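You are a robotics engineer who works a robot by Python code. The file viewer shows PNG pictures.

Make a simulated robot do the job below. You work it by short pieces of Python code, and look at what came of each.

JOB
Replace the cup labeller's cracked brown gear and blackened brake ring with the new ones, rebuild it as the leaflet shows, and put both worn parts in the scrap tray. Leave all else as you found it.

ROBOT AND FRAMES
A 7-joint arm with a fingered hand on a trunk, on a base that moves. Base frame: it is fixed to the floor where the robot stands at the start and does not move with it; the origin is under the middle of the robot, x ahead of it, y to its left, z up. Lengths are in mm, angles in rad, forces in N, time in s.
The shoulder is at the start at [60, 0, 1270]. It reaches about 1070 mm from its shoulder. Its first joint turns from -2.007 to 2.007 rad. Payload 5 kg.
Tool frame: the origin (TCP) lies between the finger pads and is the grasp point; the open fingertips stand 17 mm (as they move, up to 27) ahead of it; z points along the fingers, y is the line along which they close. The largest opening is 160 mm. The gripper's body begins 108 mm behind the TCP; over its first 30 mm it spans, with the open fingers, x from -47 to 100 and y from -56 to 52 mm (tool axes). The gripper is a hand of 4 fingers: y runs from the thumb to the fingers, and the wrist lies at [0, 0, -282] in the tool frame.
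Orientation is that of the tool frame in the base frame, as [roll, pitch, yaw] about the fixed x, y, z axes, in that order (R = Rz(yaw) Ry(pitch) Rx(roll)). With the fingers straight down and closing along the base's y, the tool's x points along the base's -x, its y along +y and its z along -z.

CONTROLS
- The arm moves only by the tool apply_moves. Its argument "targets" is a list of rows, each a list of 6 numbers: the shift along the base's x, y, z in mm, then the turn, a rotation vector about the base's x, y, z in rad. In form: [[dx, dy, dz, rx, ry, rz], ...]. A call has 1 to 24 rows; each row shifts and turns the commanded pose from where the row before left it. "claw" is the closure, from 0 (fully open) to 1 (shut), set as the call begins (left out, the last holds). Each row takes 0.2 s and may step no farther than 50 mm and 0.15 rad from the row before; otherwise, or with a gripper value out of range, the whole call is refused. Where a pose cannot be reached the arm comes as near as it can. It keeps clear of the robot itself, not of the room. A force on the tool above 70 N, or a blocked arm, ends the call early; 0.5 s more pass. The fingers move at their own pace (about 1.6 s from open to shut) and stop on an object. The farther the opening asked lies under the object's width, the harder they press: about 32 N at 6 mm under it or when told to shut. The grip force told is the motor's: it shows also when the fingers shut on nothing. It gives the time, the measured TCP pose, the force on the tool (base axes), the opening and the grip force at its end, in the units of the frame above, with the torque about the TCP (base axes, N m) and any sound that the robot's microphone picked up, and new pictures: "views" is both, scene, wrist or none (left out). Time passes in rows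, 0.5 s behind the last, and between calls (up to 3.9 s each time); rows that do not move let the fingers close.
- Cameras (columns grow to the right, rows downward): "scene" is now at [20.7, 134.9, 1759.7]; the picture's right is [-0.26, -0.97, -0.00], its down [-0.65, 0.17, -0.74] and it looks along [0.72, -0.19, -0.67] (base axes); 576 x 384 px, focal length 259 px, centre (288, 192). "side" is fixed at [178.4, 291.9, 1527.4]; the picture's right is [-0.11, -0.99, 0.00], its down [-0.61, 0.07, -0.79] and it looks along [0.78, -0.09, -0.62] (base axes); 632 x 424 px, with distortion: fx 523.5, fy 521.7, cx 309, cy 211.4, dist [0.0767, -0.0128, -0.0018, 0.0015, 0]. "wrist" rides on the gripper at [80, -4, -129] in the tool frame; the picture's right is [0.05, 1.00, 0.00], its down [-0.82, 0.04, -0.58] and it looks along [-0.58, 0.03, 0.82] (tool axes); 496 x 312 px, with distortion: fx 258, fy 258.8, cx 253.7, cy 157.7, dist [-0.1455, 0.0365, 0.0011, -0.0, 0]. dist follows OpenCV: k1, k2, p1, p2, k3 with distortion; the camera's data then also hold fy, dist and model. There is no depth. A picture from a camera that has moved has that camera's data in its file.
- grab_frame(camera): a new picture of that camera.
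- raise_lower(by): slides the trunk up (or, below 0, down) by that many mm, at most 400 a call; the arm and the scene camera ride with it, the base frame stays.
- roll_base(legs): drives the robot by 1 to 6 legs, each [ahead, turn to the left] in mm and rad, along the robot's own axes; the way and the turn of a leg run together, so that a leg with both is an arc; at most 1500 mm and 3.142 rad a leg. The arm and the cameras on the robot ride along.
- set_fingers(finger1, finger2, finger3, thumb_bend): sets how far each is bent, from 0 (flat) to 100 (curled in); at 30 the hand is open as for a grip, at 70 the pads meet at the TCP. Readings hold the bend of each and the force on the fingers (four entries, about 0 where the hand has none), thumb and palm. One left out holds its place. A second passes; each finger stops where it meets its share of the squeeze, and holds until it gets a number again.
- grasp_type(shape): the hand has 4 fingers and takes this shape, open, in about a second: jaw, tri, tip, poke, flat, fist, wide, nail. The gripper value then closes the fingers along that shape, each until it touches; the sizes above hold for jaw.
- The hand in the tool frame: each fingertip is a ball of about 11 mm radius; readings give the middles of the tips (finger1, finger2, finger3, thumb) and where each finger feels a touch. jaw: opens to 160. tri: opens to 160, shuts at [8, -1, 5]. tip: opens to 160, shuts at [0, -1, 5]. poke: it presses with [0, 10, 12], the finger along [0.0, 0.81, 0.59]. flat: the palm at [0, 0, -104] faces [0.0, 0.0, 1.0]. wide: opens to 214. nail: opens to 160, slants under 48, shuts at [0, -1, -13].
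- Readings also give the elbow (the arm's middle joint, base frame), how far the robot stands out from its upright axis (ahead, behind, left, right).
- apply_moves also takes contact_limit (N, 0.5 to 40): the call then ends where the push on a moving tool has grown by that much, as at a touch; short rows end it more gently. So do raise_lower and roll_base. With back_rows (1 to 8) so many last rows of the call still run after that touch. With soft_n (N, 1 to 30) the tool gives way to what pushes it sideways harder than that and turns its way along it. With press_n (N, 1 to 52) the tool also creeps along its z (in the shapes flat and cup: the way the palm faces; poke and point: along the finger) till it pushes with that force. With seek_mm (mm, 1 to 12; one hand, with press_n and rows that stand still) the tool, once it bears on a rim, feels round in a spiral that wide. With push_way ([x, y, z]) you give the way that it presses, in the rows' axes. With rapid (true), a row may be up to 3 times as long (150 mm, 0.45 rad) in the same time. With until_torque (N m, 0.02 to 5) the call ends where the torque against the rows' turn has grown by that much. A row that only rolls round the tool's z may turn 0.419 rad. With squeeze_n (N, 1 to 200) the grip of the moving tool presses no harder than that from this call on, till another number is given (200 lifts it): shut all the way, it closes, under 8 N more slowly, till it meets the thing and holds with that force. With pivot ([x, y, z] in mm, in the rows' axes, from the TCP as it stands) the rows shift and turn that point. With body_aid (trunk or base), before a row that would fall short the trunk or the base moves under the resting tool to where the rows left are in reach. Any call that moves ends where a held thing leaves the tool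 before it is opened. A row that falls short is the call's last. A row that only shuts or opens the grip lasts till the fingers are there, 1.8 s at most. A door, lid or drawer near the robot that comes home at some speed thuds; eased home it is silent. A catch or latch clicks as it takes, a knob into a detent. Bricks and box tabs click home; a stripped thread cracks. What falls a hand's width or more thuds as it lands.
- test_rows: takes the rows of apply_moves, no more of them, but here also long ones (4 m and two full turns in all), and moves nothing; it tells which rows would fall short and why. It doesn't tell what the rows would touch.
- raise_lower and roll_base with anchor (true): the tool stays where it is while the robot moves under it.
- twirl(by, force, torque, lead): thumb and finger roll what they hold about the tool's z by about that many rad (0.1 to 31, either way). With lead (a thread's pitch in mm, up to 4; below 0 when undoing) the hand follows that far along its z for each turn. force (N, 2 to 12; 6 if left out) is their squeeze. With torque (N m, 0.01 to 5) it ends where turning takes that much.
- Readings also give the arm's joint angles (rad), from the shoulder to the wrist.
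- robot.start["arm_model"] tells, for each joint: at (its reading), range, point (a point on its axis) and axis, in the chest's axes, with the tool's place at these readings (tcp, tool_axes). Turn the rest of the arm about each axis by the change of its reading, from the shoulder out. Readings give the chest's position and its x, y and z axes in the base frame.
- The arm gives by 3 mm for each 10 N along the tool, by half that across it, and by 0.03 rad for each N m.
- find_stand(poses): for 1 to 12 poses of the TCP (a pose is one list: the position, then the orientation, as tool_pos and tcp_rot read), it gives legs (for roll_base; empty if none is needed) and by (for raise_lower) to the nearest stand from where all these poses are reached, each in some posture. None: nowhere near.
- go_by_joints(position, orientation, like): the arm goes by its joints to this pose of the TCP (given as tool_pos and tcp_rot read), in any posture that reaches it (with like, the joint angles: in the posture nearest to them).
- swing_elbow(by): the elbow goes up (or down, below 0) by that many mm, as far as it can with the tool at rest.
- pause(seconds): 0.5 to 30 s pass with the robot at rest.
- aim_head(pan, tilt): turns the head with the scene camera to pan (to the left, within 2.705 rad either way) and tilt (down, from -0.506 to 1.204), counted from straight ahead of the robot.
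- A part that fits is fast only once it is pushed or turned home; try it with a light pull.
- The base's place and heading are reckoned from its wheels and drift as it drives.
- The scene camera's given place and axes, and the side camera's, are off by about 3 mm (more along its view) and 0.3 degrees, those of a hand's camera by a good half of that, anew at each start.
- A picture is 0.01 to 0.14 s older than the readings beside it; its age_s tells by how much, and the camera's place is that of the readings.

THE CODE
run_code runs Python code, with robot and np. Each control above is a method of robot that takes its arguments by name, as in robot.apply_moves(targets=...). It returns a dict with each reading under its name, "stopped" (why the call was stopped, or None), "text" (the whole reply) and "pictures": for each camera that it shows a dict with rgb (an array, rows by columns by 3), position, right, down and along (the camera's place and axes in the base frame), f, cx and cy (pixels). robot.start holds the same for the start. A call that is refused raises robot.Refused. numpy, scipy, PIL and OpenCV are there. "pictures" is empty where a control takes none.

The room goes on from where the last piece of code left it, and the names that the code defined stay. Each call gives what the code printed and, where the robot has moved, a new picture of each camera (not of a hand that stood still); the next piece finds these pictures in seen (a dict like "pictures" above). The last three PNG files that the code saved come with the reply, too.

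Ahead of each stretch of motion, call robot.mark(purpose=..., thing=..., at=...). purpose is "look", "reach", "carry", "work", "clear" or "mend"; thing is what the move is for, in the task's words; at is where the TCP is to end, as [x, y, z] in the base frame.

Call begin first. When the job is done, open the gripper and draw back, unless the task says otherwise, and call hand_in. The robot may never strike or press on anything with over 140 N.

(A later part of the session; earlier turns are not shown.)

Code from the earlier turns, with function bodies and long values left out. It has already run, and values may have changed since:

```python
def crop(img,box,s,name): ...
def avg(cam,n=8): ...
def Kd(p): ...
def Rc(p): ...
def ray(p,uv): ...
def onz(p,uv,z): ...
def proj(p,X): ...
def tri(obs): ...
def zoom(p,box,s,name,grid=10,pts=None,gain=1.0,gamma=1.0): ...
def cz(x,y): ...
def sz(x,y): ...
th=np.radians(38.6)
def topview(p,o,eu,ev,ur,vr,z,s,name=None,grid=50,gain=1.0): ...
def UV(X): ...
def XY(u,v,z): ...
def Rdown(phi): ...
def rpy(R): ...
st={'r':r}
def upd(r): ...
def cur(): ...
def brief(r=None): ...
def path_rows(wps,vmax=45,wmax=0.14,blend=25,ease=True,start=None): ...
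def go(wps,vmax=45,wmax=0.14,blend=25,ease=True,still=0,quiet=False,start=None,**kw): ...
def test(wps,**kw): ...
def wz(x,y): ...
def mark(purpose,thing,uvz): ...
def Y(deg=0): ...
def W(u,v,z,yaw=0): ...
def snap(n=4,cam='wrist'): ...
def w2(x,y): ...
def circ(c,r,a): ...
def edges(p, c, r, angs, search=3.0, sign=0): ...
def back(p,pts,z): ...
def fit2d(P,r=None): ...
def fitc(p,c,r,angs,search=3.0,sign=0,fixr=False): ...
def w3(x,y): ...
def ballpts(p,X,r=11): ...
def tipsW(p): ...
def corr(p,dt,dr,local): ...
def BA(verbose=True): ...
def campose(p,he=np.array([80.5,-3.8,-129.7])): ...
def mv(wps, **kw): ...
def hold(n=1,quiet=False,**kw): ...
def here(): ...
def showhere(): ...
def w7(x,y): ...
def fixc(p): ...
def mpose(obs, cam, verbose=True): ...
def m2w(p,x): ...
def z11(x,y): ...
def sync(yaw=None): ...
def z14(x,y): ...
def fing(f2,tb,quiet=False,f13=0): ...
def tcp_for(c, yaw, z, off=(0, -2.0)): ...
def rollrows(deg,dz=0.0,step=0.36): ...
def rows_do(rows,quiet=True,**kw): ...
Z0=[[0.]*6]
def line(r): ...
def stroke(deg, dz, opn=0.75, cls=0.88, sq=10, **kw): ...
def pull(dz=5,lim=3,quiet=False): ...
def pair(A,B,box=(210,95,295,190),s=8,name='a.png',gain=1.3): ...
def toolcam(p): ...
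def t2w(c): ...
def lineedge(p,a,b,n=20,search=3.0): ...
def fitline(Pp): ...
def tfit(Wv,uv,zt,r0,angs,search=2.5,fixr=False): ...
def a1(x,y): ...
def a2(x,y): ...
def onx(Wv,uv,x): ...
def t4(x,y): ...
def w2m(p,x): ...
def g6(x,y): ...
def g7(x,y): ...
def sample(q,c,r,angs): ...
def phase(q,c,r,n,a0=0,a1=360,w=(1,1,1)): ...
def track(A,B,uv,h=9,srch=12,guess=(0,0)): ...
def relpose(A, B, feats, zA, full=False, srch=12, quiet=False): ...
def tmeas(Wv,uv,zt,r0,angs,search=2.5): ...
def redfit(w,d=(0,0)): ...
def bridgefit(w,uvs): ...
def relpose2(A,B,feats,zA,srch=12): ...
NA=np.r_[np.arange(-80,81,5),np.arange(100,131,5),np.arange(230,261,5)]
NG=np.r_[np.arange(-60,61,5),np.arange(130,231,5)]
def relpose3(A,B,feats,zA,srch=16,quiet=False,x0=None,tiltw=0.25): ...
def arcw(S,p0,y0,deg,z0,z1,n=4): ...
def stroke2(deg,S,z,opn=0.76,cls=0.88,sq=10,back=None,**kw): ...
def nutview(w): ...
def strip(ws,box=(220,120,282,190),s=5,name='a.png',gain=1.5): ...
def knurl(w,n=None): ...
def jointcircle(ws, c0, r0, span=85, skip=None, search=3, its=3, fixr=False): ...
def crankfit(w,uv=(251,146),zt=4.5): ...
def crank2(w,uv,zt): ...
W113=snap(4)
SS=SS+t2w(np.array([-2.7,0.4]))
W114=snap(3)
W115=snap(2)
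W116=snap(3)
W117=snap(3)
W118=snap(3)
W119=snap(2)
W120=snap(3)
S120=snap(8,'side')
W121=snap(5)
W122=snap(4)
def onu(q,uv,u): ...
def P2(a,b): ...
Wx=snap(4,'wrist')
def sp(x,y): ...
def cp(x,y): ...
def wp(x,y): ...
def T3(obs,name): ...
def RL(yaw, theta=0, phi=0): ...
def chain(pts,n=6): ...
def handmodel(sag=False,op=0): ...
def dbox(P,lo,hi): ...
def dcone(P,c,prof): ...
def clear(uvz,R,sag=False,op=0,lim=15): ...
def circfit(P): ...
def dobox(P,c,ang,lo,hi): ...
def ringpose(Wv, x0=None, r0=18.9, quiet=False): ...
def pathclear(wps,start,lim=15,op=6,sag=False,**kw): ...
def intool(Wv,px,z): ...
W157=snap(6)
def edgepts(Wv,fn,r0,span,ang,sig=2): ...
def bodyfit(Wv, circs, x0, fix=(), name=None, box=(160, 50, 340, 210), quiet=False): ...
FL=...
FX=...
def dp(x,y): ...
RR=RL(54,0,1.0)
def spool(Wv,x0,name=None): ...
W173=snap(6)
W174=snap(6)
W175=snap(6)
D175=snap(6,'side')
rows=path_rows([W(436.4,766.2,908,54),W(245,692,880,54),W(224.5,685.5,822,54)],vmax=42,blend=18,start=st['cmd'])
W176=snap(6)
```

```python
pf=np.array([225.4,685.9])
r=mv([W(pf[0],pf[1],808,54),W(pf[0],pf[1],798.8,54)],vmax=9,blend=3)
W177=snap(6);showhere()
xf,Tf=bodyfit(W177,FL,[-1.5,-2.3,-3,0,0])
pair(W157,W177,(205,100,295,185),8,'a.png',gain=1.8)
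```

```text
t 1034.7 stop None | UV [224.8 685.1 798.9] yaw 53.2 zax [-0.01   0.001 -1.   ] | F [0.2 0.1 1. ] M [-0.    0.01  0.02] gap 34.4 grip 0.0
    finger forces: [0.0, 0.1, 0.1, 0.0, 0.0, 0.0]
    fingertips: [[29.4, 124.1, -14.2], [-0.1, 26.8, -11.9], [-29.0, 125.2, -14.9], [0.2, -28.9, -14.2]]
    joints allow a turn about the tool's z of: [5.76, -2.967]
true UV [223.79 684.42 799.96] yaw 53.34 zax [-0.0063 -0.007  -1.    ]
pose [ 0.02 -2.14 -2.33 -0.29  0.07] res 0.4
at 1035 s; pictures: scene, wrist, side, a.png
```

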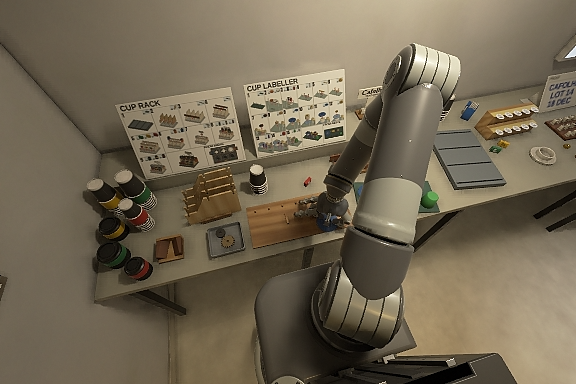

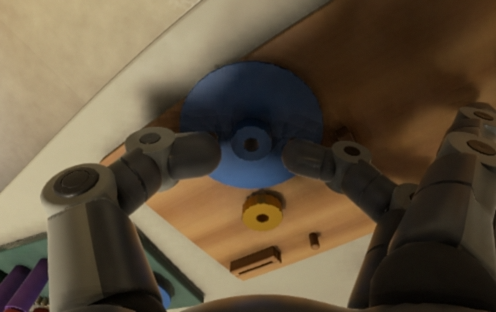

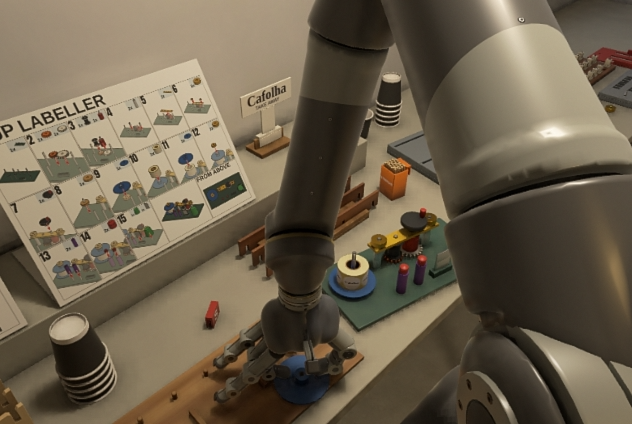

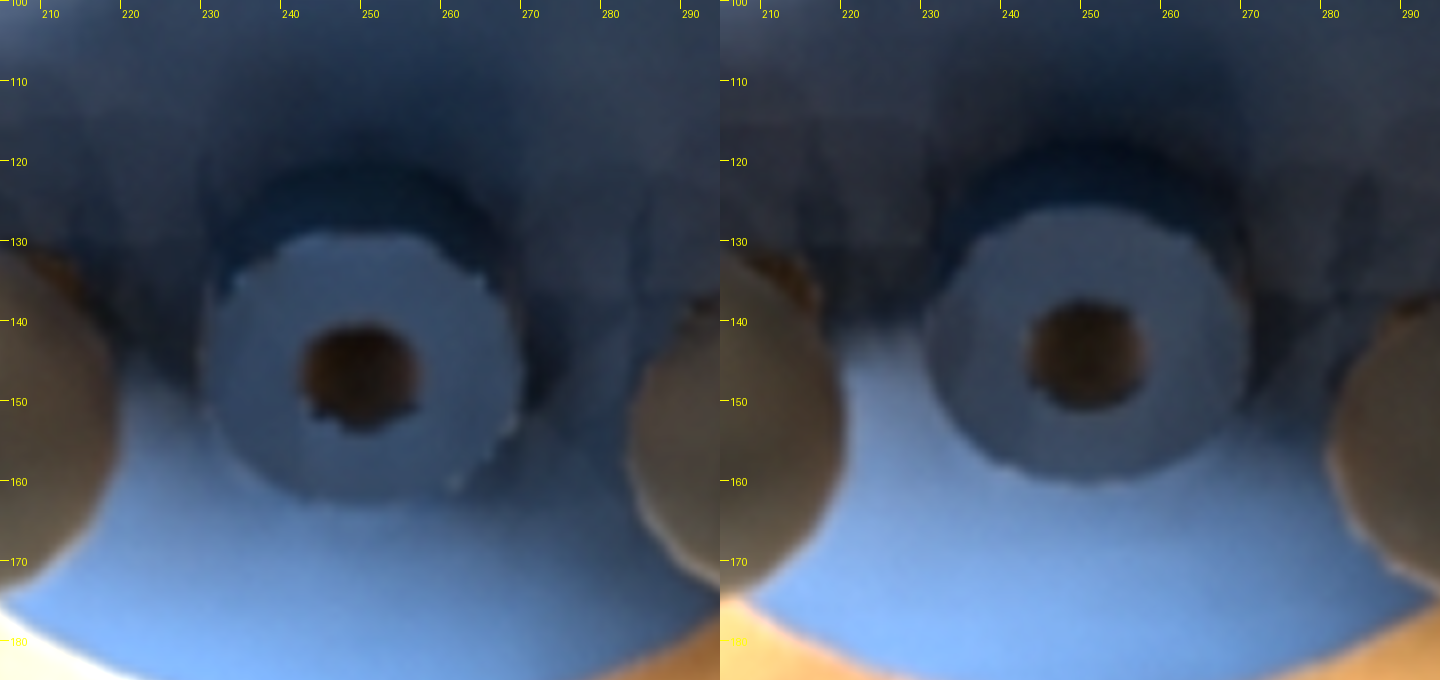

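```python
d=XY(-0.2,-0.3,-1.6)
r=rows_do([[float(d[0]),float(d[1]),float(d[2]),0,0,0]]+Z0*2,claw=0.93,squeeze_n=12,quiet=False)
mark('carry','upper flange',(437,765.5,852))
pf=UV(st['cmd'][0])[:2]
r=mv([W(pf[0],pf[1],835,54)],vmax=11,ease=True)
W178=snap(6);showhere()
xf,Tf=bodyfit(W178,FL,[-0.5,-2,-2.7,-1,0],name='a.png');print(Tf((0,0,14)).round(2))
```

```text
t 1035.8 stop None | UV [225.2 685.9 799. ] yaw 53.4 zax [-0.006  0.    -1.   ] | F [ 0.9 -0.2  1.6] M [-0.04  0.02 -0.01] gap 16.6 grip 5.0
    mean force: [-0.08, 0.05, 0.58]
    finger forces: [0.1, 2.0, 0.0, 0.0, 2.4, 0.0]
    fingertips: [[30.1, 121.8, -11.7], [0.1, 17.9, -10.5], [-30.4, 122.4, -12.4], [0.2, -21.8, -12.4]]
    touch: [-, [1.1, 11.1, -5.1], -, [1.1, -13.6, -4.0]]
    joints allow a turn about the tool's z of: [5.76, -2.967]
t 1037.3 stop None | UV [224.7 686.  836.4] yaw 53.4 zax [-0.006  0.    -1.   ] | F [-0.7  0.1 -0.3] M [ 0.04  0.   -0.01] gap 12.5 grip 9.1
    finger forces: [0.0, 10.1, 0.1, 0.0, 9.9, 0.0]
    fingertips: [[29.7, 107.4, -2.2], [-0.5, 16.0, -11.2], [-30.2, 105.9, 0.5], [-1.2, -20.4, -12.3]]
    touch: [-, [-0.1, 10.3, -2.6], -, [0.6, -13.0, -2.2]]
    joints allow a turn about the tool's z of: [5.76, -2.793]
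true UV [224.52 683.66 834.57] yaw 53.26 zax [-0.0079 -0.0071 -0.9999]
pose [ 0.34 -2.75 -2.7   1.32  1.19] res 0.54
[ 0.02 -3.04 11.3 ]
at 1037 s; pictures: scene, wrist, side, a.png
```

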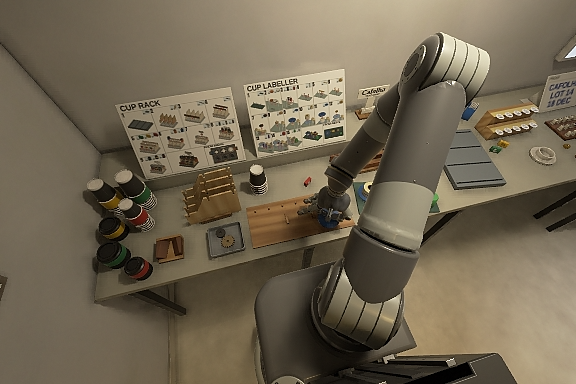

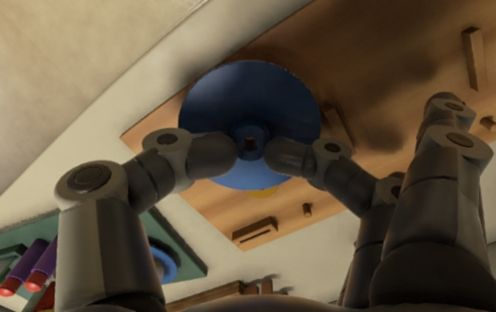

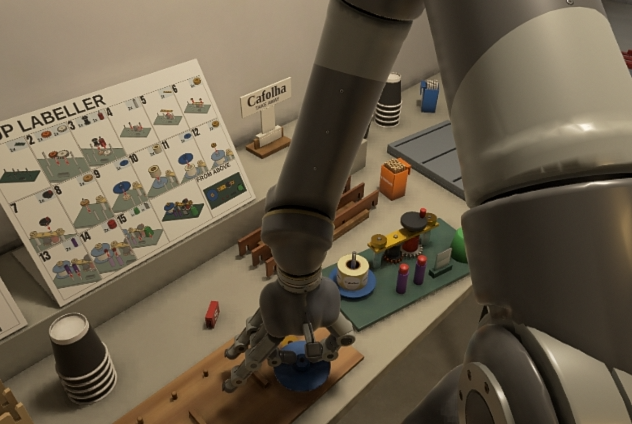

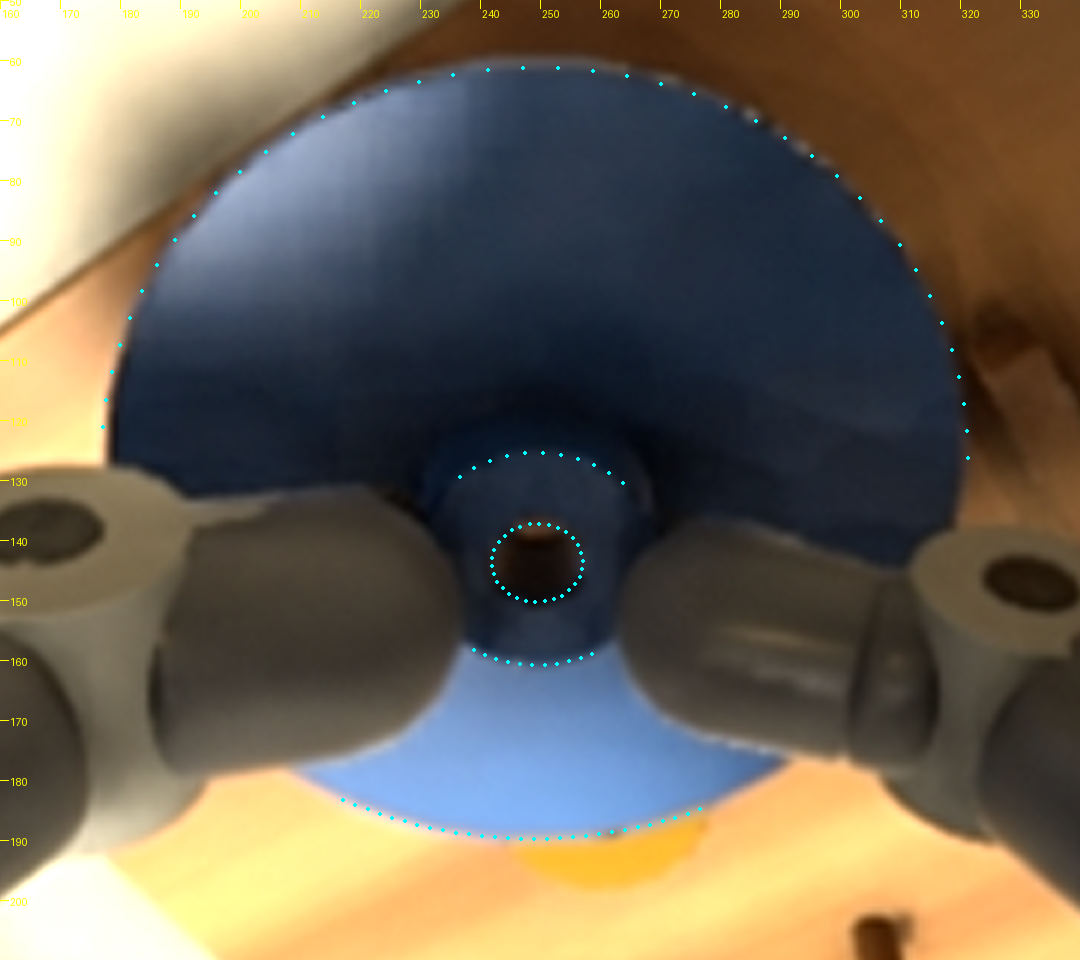

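```python
RF=RL(54,1.5,0.8)
r=mv([W(260,698,900,54),W(436.5,766.3,908,RF),W(436.5,766.3,889.0,RF)],vmax=36,blend=14)
W179=snap(6);showhere()
xf,Tf=bodyfit(W179,FL,[0.3,-2.7,-2.7,1.3,1.2]);fb=Tf((0,0,14));print(fb.round(2))
T=relpose3(Wx,W179,FX,872.5,x0=[0,0,-15,0,0,0])
s0=UV(onz(toolcam(Wx),(250.3,144.6),1.2));print('stud tool-UV',T(s0).round(2),'flange bottom',np.round([-(fb[0]-1.2),fb[1],-(fb[2]+1.7)],2))
```

```text
t 1039.6 stop None | UV [436.3 766.  890.2] yaw 53.3 zax [-0.033  0.013 -0.999] | F [ 0.   0.  -0.7] M [ 0.04 -0.    0.  ] gap 12.3 grip 5.8
    finger forces: [0.0, 5.6, 0.0, 0.0, 5.6, 0.0]
    fingertips: [[30.4, 95.0, 3.8], [-0.5, 16.0, -11.2], [-30.4, 107.7, -1.5], [-1.2, -20.4, -12.3]]
    touch: [-, [0.3, 9.7, -1.2], -, [1.0, -13.4, -2.3]]
    joints allow a turn about the tool's z of: [5.934, -1.745]
true UV [436.82 764.36 890.04] yaw 53.29 zax [-0.0314 -0.0184 -0.9993]
pose [ 0.14 -2.47 -2.65  0.88  2.72] res 0.51
[-0.07 -3.14 11.33]
shift [  1.45   0.7  -15.99] rot [-21.7 -24.   -4.7] res [0.3 1.  0.6 0.1 0.7 1.4 0.5 2.7 0.4 0.3 0.2] score [0.96 0.99 0.9  0.99 0.98 0.93 0.99 0.94 0.97 0.98 1.  ]
stud tool-UV [  2.47  -1.56 -14.71] flange bottom [  1.27  -3.14 -13.03]
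at 1040 s; pictures: scene, wrist, side
```

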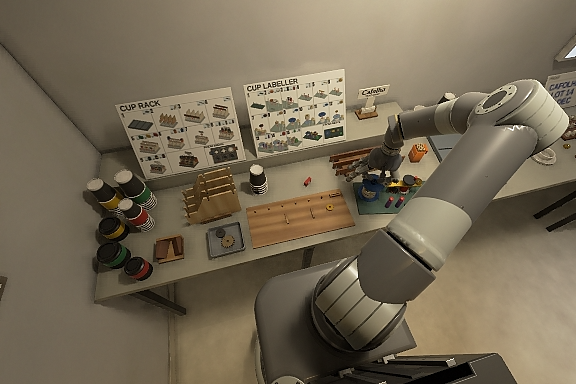

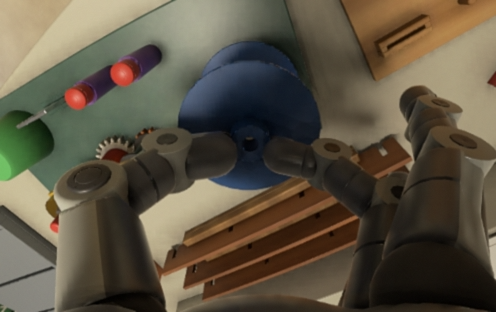

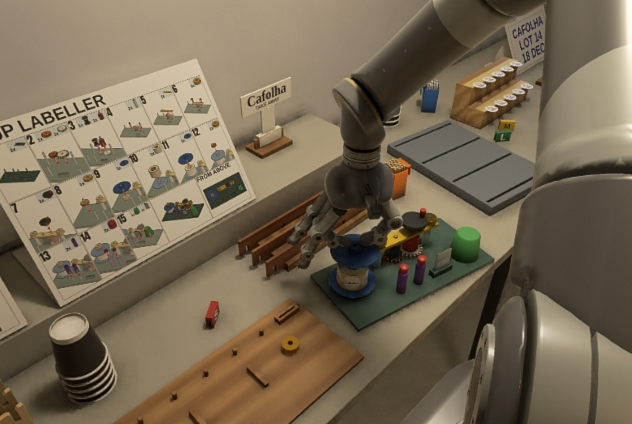

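```python
mark('work','upper flange',(436.2,767.6,852))
r=mv([W(436.2,767.6,887.5,RF),W(436.2,767.6,872,RF)],vmax=3,blend=0,ease=False,contact_limit=3.5)
W180=snap(6);showhere()
pair(W179,W180,(170,55,330,200),4.5,'a.png',gain=1.8)
```

```text
t 1041.1 stop None | UV [436.7 767.  874.6] yaw 53.3 zax [-0.031  0.014 -0.999] | F [1.4 0.2 0.2] M [0.02 0.01 0.02] gap 12.3 grip 5.3
    finger forces: [0.0, 4.9, 0.0, 0.0, 6.3, 0.1]
    fingertips: [[29.8, 98.0, 3.3], [-0.5, 16.0, -11.2], [-29.7, 100.2, 1.3], [-1.2, -20.4, -12.3]]
    touch: [-, [0.2, 9.8, -1.7], -, [0.8, -13.2, -3.0]]
    joints allow a turn about the tool's z of: [5.934, -1.745]
true UV [437.11 766.92 872.93] yaw 53.27 zax [-0.0287 -0.0187 -0.9994]
at 1041 s; pictures: scene, wrist, side, a.png
```

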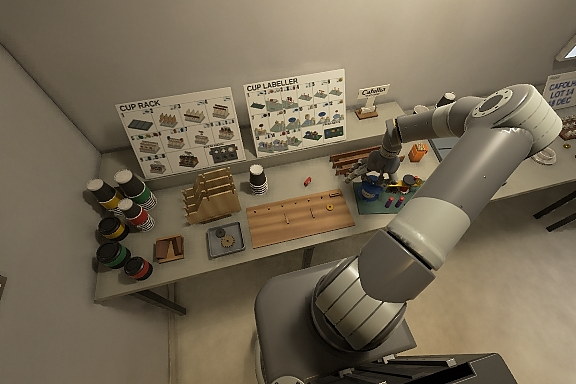

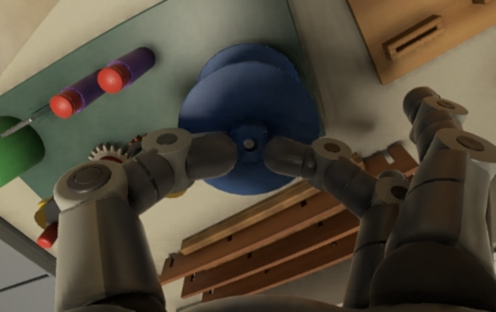

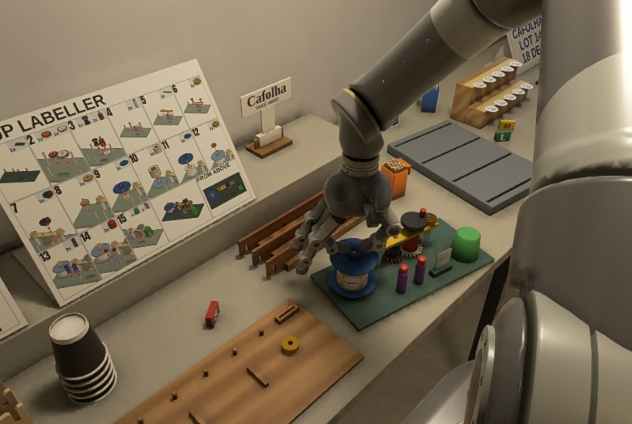

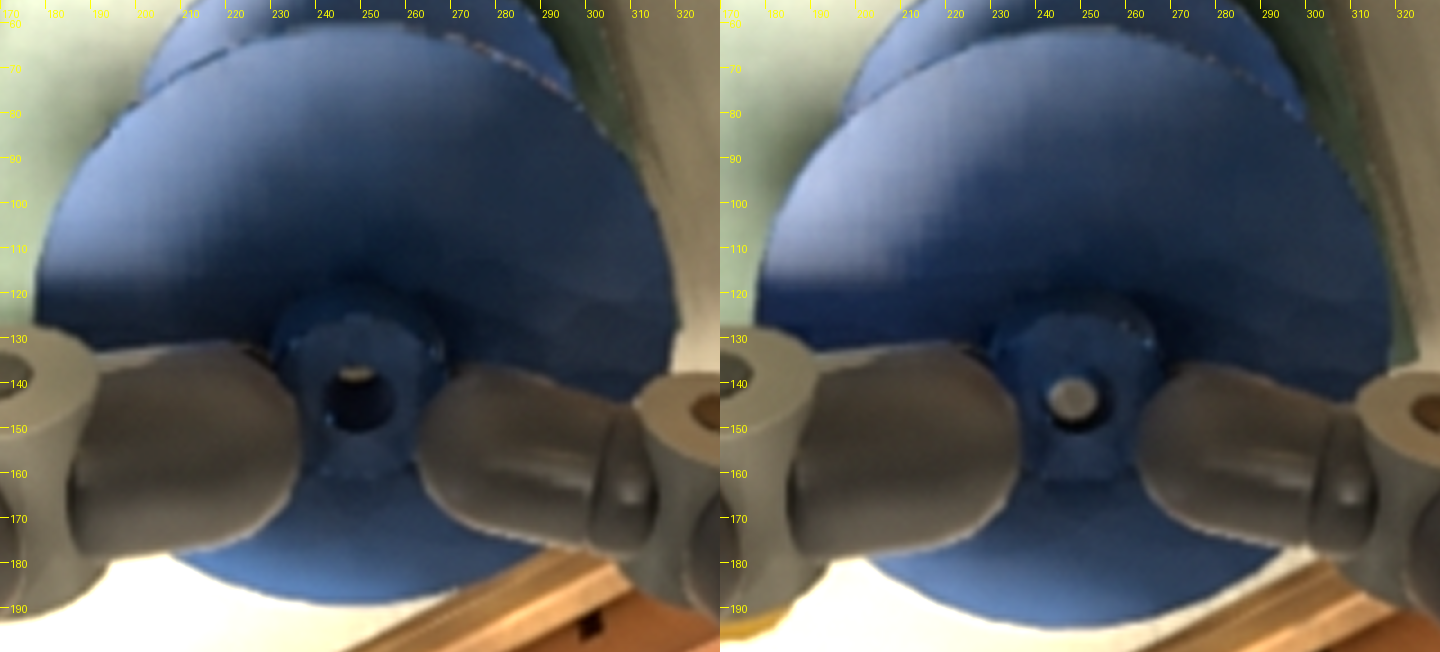

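```python
r=mv([W(436.7,766.9,866,RF),W(436.7,766.9,850.5,RF)],vmax=3.5,blend=0,ease=False,contact_limit=4)
W181=snap(6);showhere()
pair(W122,W181,(170,55,330,200),4.5,'a.png',gain=1.8)
```

```text
t 1043.2 stop stopped in row 7: the force on the tool changed by as much as was asked; the commanded pose now lies on the row's line, as far along as the tool got | UV [436.9 766.9 855.1] yaw 53.3 zax [-0.031  0.014 -0.999] | F [0.1 0.1 1.4] M [ 0.02 -0.    0.02] gap 12.3 grip 10.7
    finger forces: [0.1, 9.5, 0.0, 0.1, 9.9, 0.0]
    fingertips: [[29.1, 94.5, 4.5], [-0.2, 15.4, -12.2], [-30.1, 96.6, 4.2], [-0.1, -20.6, -14.1]]
    touch: [-, [-2.4, 10.5, -2.1], -, [1.0, -13.3, -2.4]]
    joints allow a turn about the tool's z of: [5.76, -1.745]
    stopped in row 7: the force on the tool changed by as much as was asked; the commanded pose now lies on the row's line, as far along as the tool got
true UV [437.06 766.18 855.65] yaw 53.24 zax [-0.0318 -0.0164 -0.9994]
at 1043 s; pictures: scene, wrist, side, a.png
```

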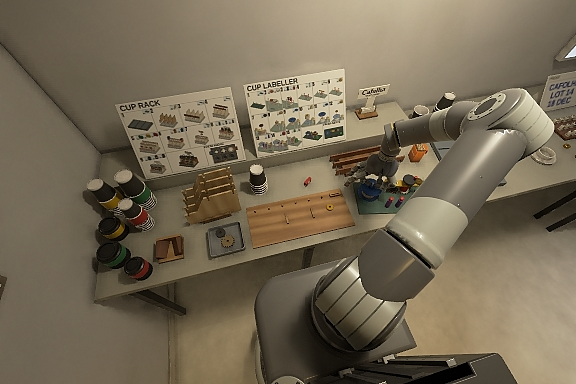

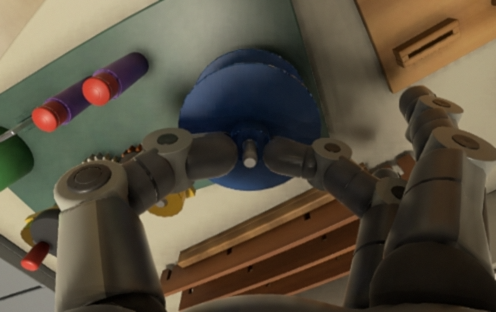

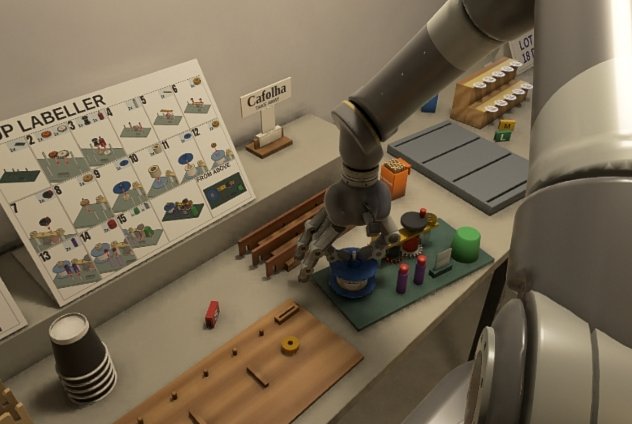

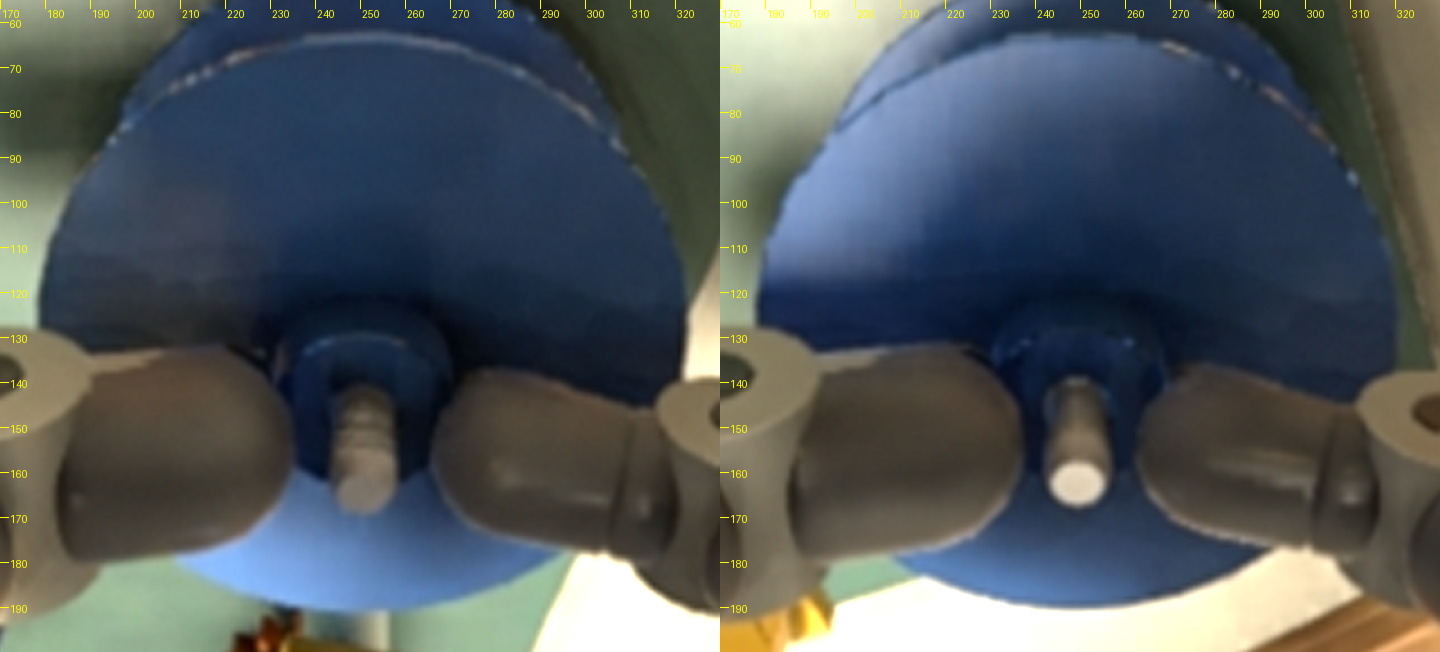

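```python
st['cmd']=W(436.7,766.9,853.5,RF)
mark('clear','upper flange',(436.7,766.9,895))
r=hold(2,claw=0.775,quiet=True)
W182=snap(6)
r=mv([W(436.7,766.9,868,54)],vmax=15,ease=False,quiet=True)
W183=snap(6);showhere()
print({k:np.asarray(globals()[k]['rgb']).shape for k in ('S120','S127','S133','S137','S83','S79')})
D183=snap(8,'side')
pair(S120,D183,(320,235,395,310),9,'b.png',gain=1.5)
pair(W121,W183,(170,45,330,200),4.5,'a.png',gain=1.8)
for Wv in (W121,W183):
    xf,Tf=bodyfit(Wv,[FL[0],(11.9,0,np.r_[np.arange(-110,111,8.)],1.5)],[-1.5,-2.3,12,0,0]);print(UV(campose(Wv)[0]+campose(Wv)[1]@xf[:3]).round(2))
```

```text
true UV [435.34 764.62 869.21] yaw 53.27 zax [-0.0084 -0.0047 -1.    ]
{'S120': (424, 632, 3), 'S127': (424, 632, 3), 'S133': (424, 632, 3), 'S137': (424, 632, 3), 'S83': (424, 632, 3), 'S79': (424, 632, 3)}
pose [ 1.19 -0.7   9.32 -0.08  0.53] res 0.45
[437.19 763.57 857.32]
pose [-2.89 -3.56 11.62 -0.51  0.37] res 0.43
[439.83 764.76 857.55]
at 1046 s; pictures: scene, wrist, side, b.png, a.png
```

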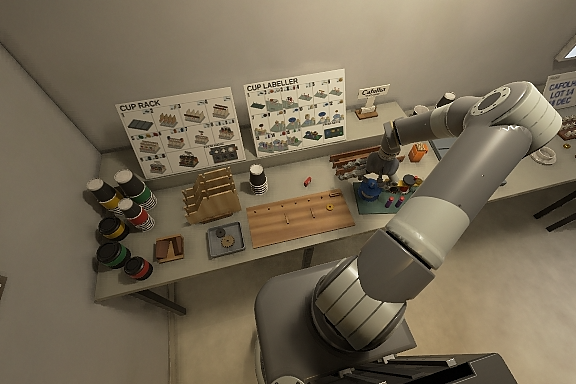

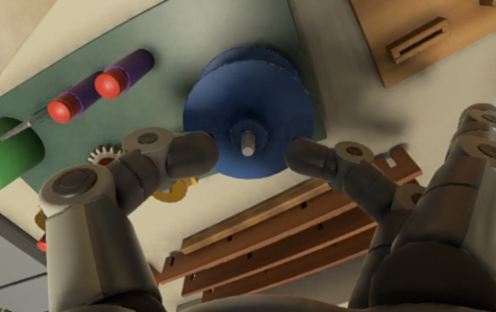

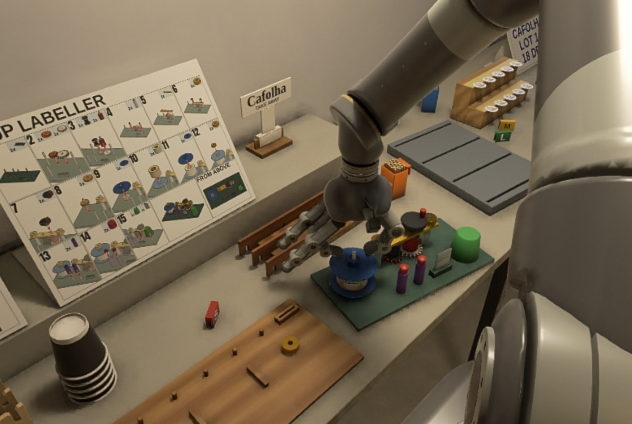

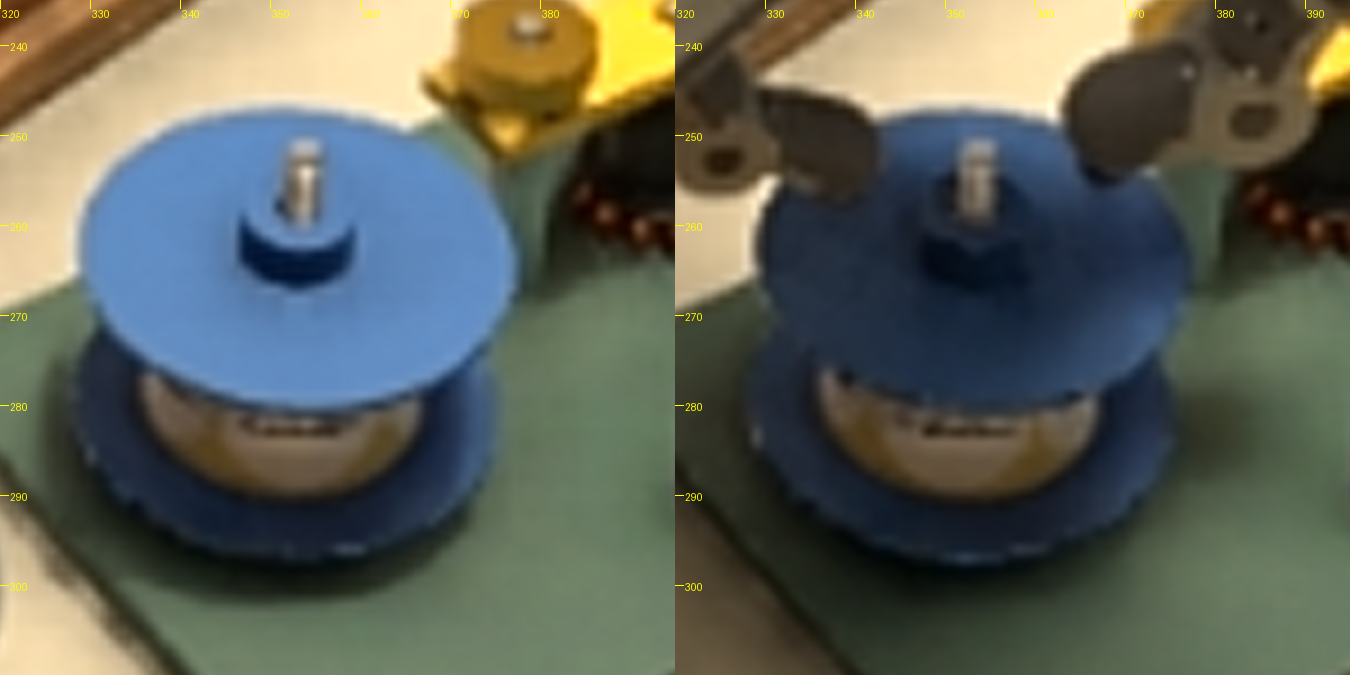

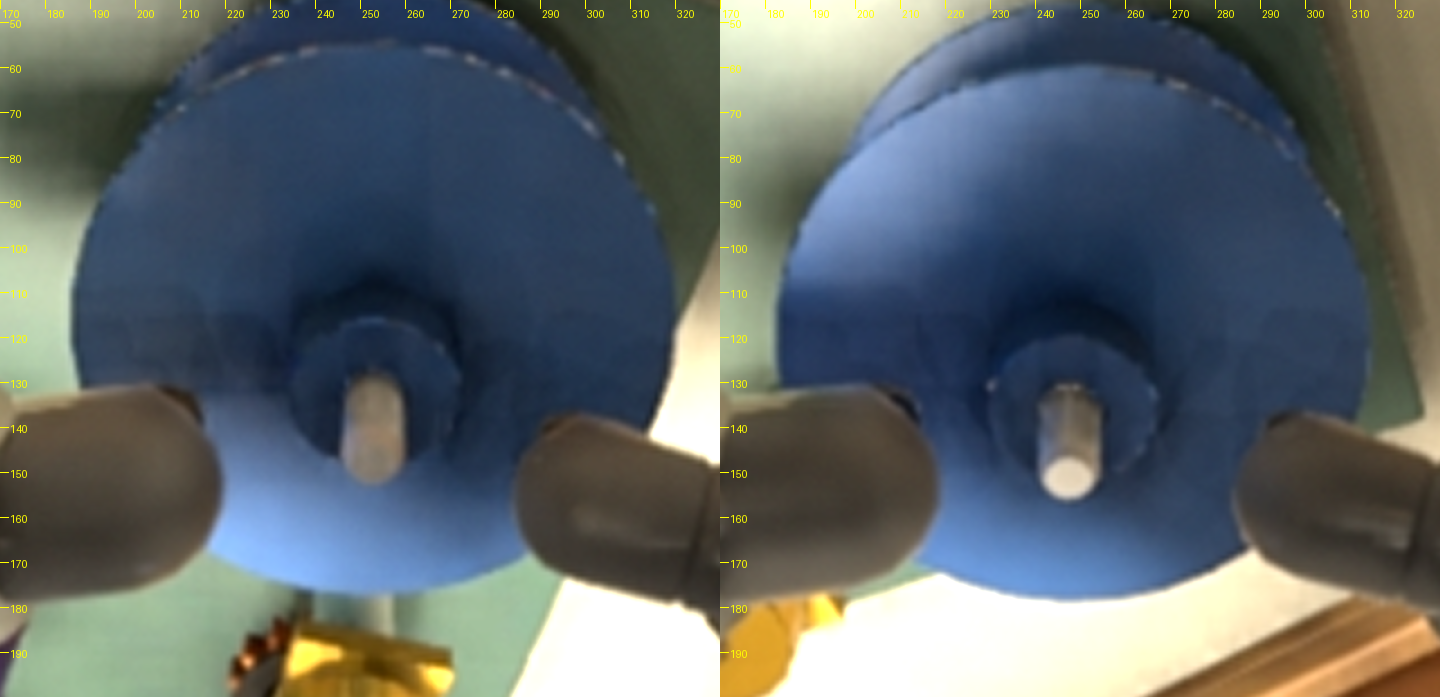

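```python
for k_ in range(113,121):
    Wv=globals()['W%d'%k_];p_,R_=campose(Wv);print(k_,UV(p_).round(1),round(float(np.degrees(np.arctan2(R_[1,1],R_[0,1])-th))),UV(R_[:,2]).round(3),Wv['tips'][[1,3]].tolist())
strip([W113,W114,W115,W116],box=(215,110,285,195),s=5,name='a.png',gain=1.5)
strip([W117,W118,W119,W120],box=(215,110,285,195),s=5,name='b.png',gain=1.5)
w=fixc(W177)
for z in (797,799,801):
    c,r_,res,e=fitc(w,UV(onz(w,(262.5,218),z)),15,np.arange(0,360,8.),2.5);print(c.round(1),round(r_,2),round(res,2))
print(NA,NG,SS)
```

```text
113 [439.5 763.6 875.6] -45 [-0.002  0.005 -1.   ] [[-0.4, 31.0, -12.3], [0.1, -32.8, -13.9]]
114 [437.2 767.  855.1] -45 [-0.001  0.007 -1.   ] [[-0.4, 31.0, -12.3], [0.1, -32.8, -13.9]]
115 [437.2 766.9 854.9] -45 [-0.001  0.007 -1.   ] [[-0.4, 21.6, -12.4], [0.7, -25.1, -14.2]]
116 [436.9 766.2 864.1] 57 [-0.001 -0.005 -1.   ] [[0.7, 21.4, -11.7], [0.2, -25.7, -14.5]]
117 [438.2 765.3 869.7] 57 [-0.001 -0.006 -1.   ] [[0.7, 21.4, -11.7], [0.2, -25.7, -14.5]]
118 [438.6 765.5 884.2] 57 [-0.001 -0.005 -1.   ] [[0.7, 21.4, -11.7], [0.2, -25.7, -14.5]]
119 [250.7 748.5 791.2] -1 [-0.01   0.012 -1.   ] [[-0.5, 21.0, -12.4], [0.2, -25.7, -14.5]]
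120 [250.8 748.4 789.9] -1 [-0.009  0.021 -1.   ] [[0.7, 29.4, -12.6], [-0.3, -32.0, -13.4]]
[256.6 744.1 797. ] 15.21 0.19
[255.5 742.2 799. ] 14.99 0.19
[254.3 740.3 801. ] 14.75 0.18
[-80 -75 -70 -65 -60 -55 -50 -45 -40 -35 -30 -25 -20 -15 -10  -5   0   5
  10  15  20  25  30  35  40  45  50  55  60  65  70  75  80 100 105 110
 115 120 125 130 230 235 240 245 250 255 260] [-60 -55 -50 -45 -40 -35 -30 -25 -20 -15 -10  -5   0   5  10  15  20  25
  30  35  40  45  50  55  60 130 135 140 145 150 155 160 165 170 175 180
 185 190 195 200 205 210 215 220 225 230] [436.93564589 766.76331352]
at 1046 s; pictures: a.png, b.png
```

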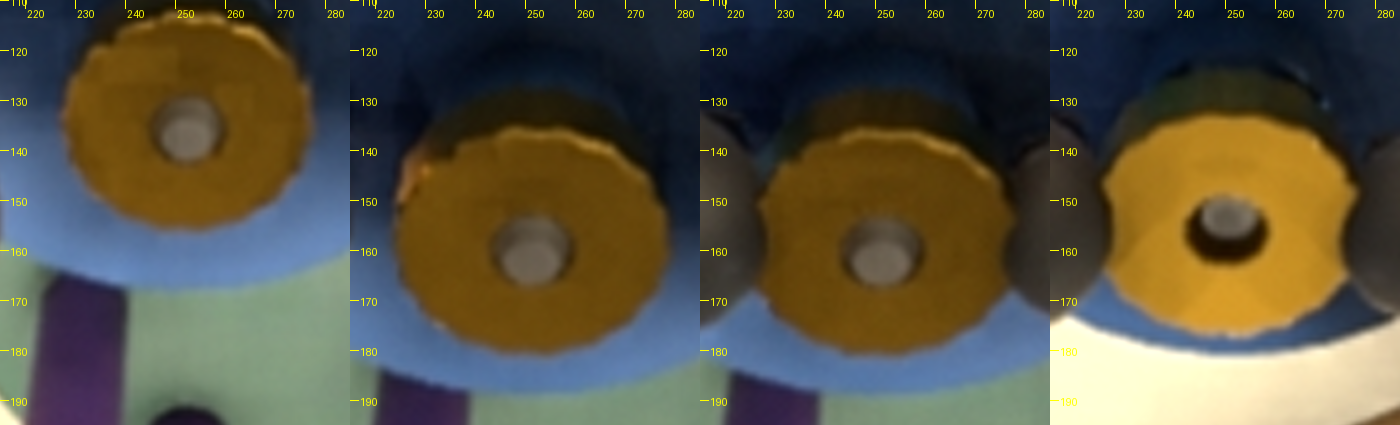

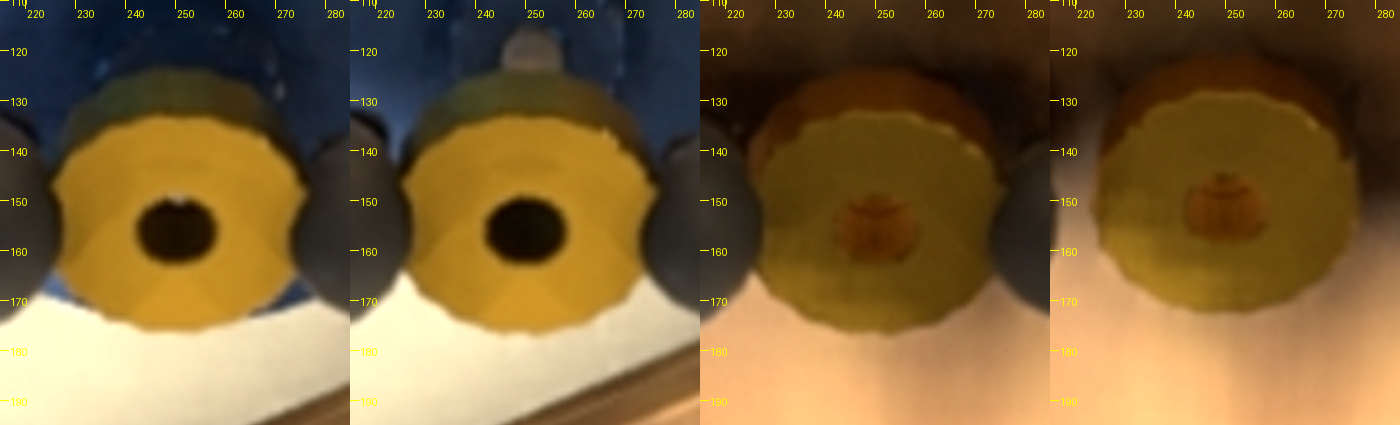

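```python
mark('reach','spool nut',(253,741.6,788))
r=mv([W(436.7,766.9,898,54),W(275,744,875,58),W(253.2,741.8,810,58)],vmax=42,blend=14,claw=0.75)
W184=snap(6);showhere()
w=fixc(W184);p_,R_=campose(W184)
c,r_,res,e=fitc(w,np.array([255.5,742.2,799]),15,np.arange(0,360,6.),3);t_=R_.T@(XY(*c)-p_);print(c.round(2),round(r_,2),round(res,2),'tool',t_.round(2))
zoom(W184,(200,90,300,180),9,'a.png',gain=1.5)
for Wv,zt in ((W114,14),(W115,14),(W116,10),(W118,10),(W119,10)):
    c,r_,res=tfit(Wv,(250.5,157),zt,15,NG,search=3);print(c.round(2),round(r_,2),round(res,2))
```

```text
t 1047.7 stop None | UV [251.9 741.6 811.5] yaw 57.2 zax [-0.008  0.003 -1.   ] | F [-0.5  0.5 -0.7] M [-0.01 -0.03  0.08] gap 38.1 grip 0.0
    finger forces: [0.1, 0.0, 0.1, 0.1, 0.0, 0.1]
    fingertips: [[29.0, 124.9, -15.6], [-0.3, 30.2, -11.1], [-31.2, 124.2, -14.9], [0.2, -33.0, -13.8]]
    joints allow a turn about the tool's z of: [5.76, -2.443]
true UV [252.79 741.03 811.99] yaw 57.17 zax [-0.0074 -0.0046 -1.    ]
[256.94 742.8  799.  ] 15.2 0.14 tool [-3.83 -2.57 12.95]
[ 2.39 -1.4  14.  ] 15.1 0.11
[ 2.52 -1.44 14.  ] 15.12 0.08
[ 3.24 -1.91 10.  ] 15.26 0.09
[ 3.12 -2.23 10.  ] 14.95 0.13
[ 2.76 -2.22 10.  ] 15.27 0.15
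at 1048 s; pictures: scene, wrist, side, a.png
```

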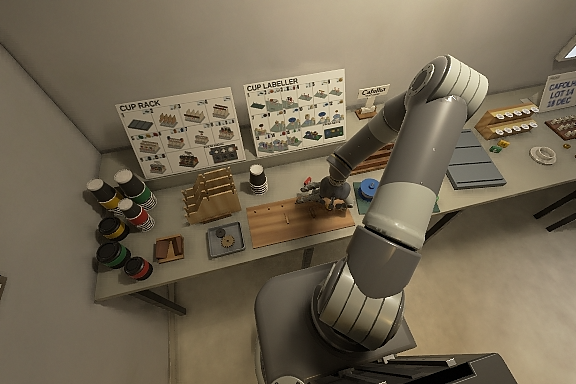

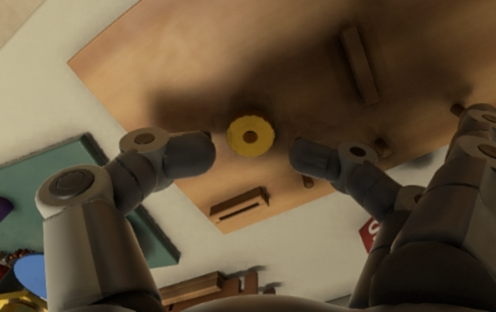

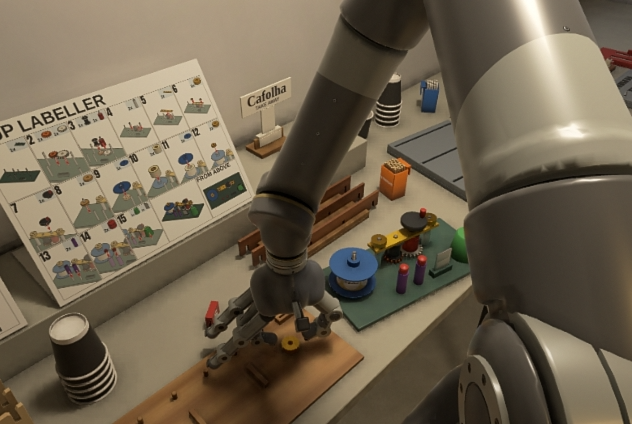

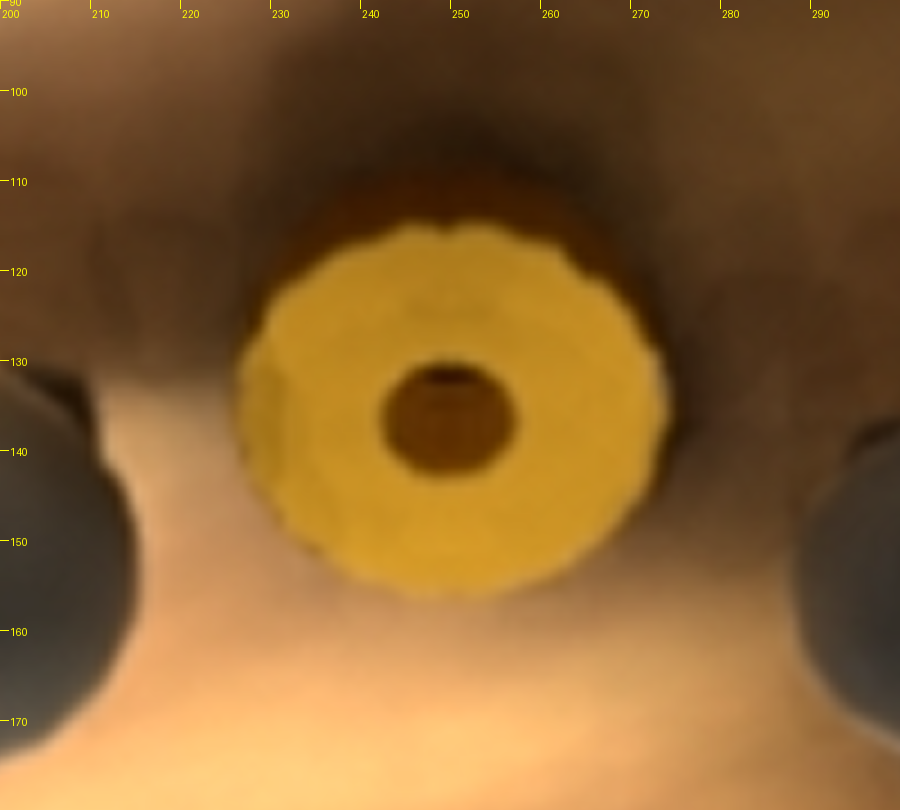

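```python
pn_=np.array([254.1,742.1])
r=mv([W(pn_[0],pn_[1],795,58)],vmax=9,quiet=True)
r=mv([W(pn_[0],pn_[1],787.8,58)],vmax=4,ease=False,contact_limit=5)
W185=snap(6);showhere()
for zt in (10,12): 
    c,r_,res=tfit(W185,(250.5,157),zt,15,np.arange(0,360,6.),search=3);print(c.round(2),round(r_,2),round(res,2))
strip([W114,W120,W185],box=(205,110,295,195),s=5,name='a.png',gain=1.5)
```

```text
t 1049.4 stop None | UV [252.6 741.2 790.3] yaw 57.2 zax [-0.008  0.003 -1.   ] | F [ 0.9  0.  -1.1] M [ 0.01  0.02 -0.02] gap 38.1 grip 0.1
    finger forces: [0.1, 0.0, 0.1, 0.0, 0.0, 0.0]
    fingertips: [[29.0, 124.9, -15.6], [-0.3, 30.2, -11.1], [-31.2, 124.2, -14.9], [0.2, -33.0, -13.8]]
    joints allow a turn about the tool's z of: [5.76, -2.443]
true UV [253.86 740.98 789.82] yaw 57.25 zax [-0.0079 -0.0037 -1.    ]
[ 1.19 -1.07 10.  ] 15.06 0.13
[-0.18 -1.13 12.  ] 14.81 0.13
at 1049 s; pictures: scene, wrist, side, a.png
```

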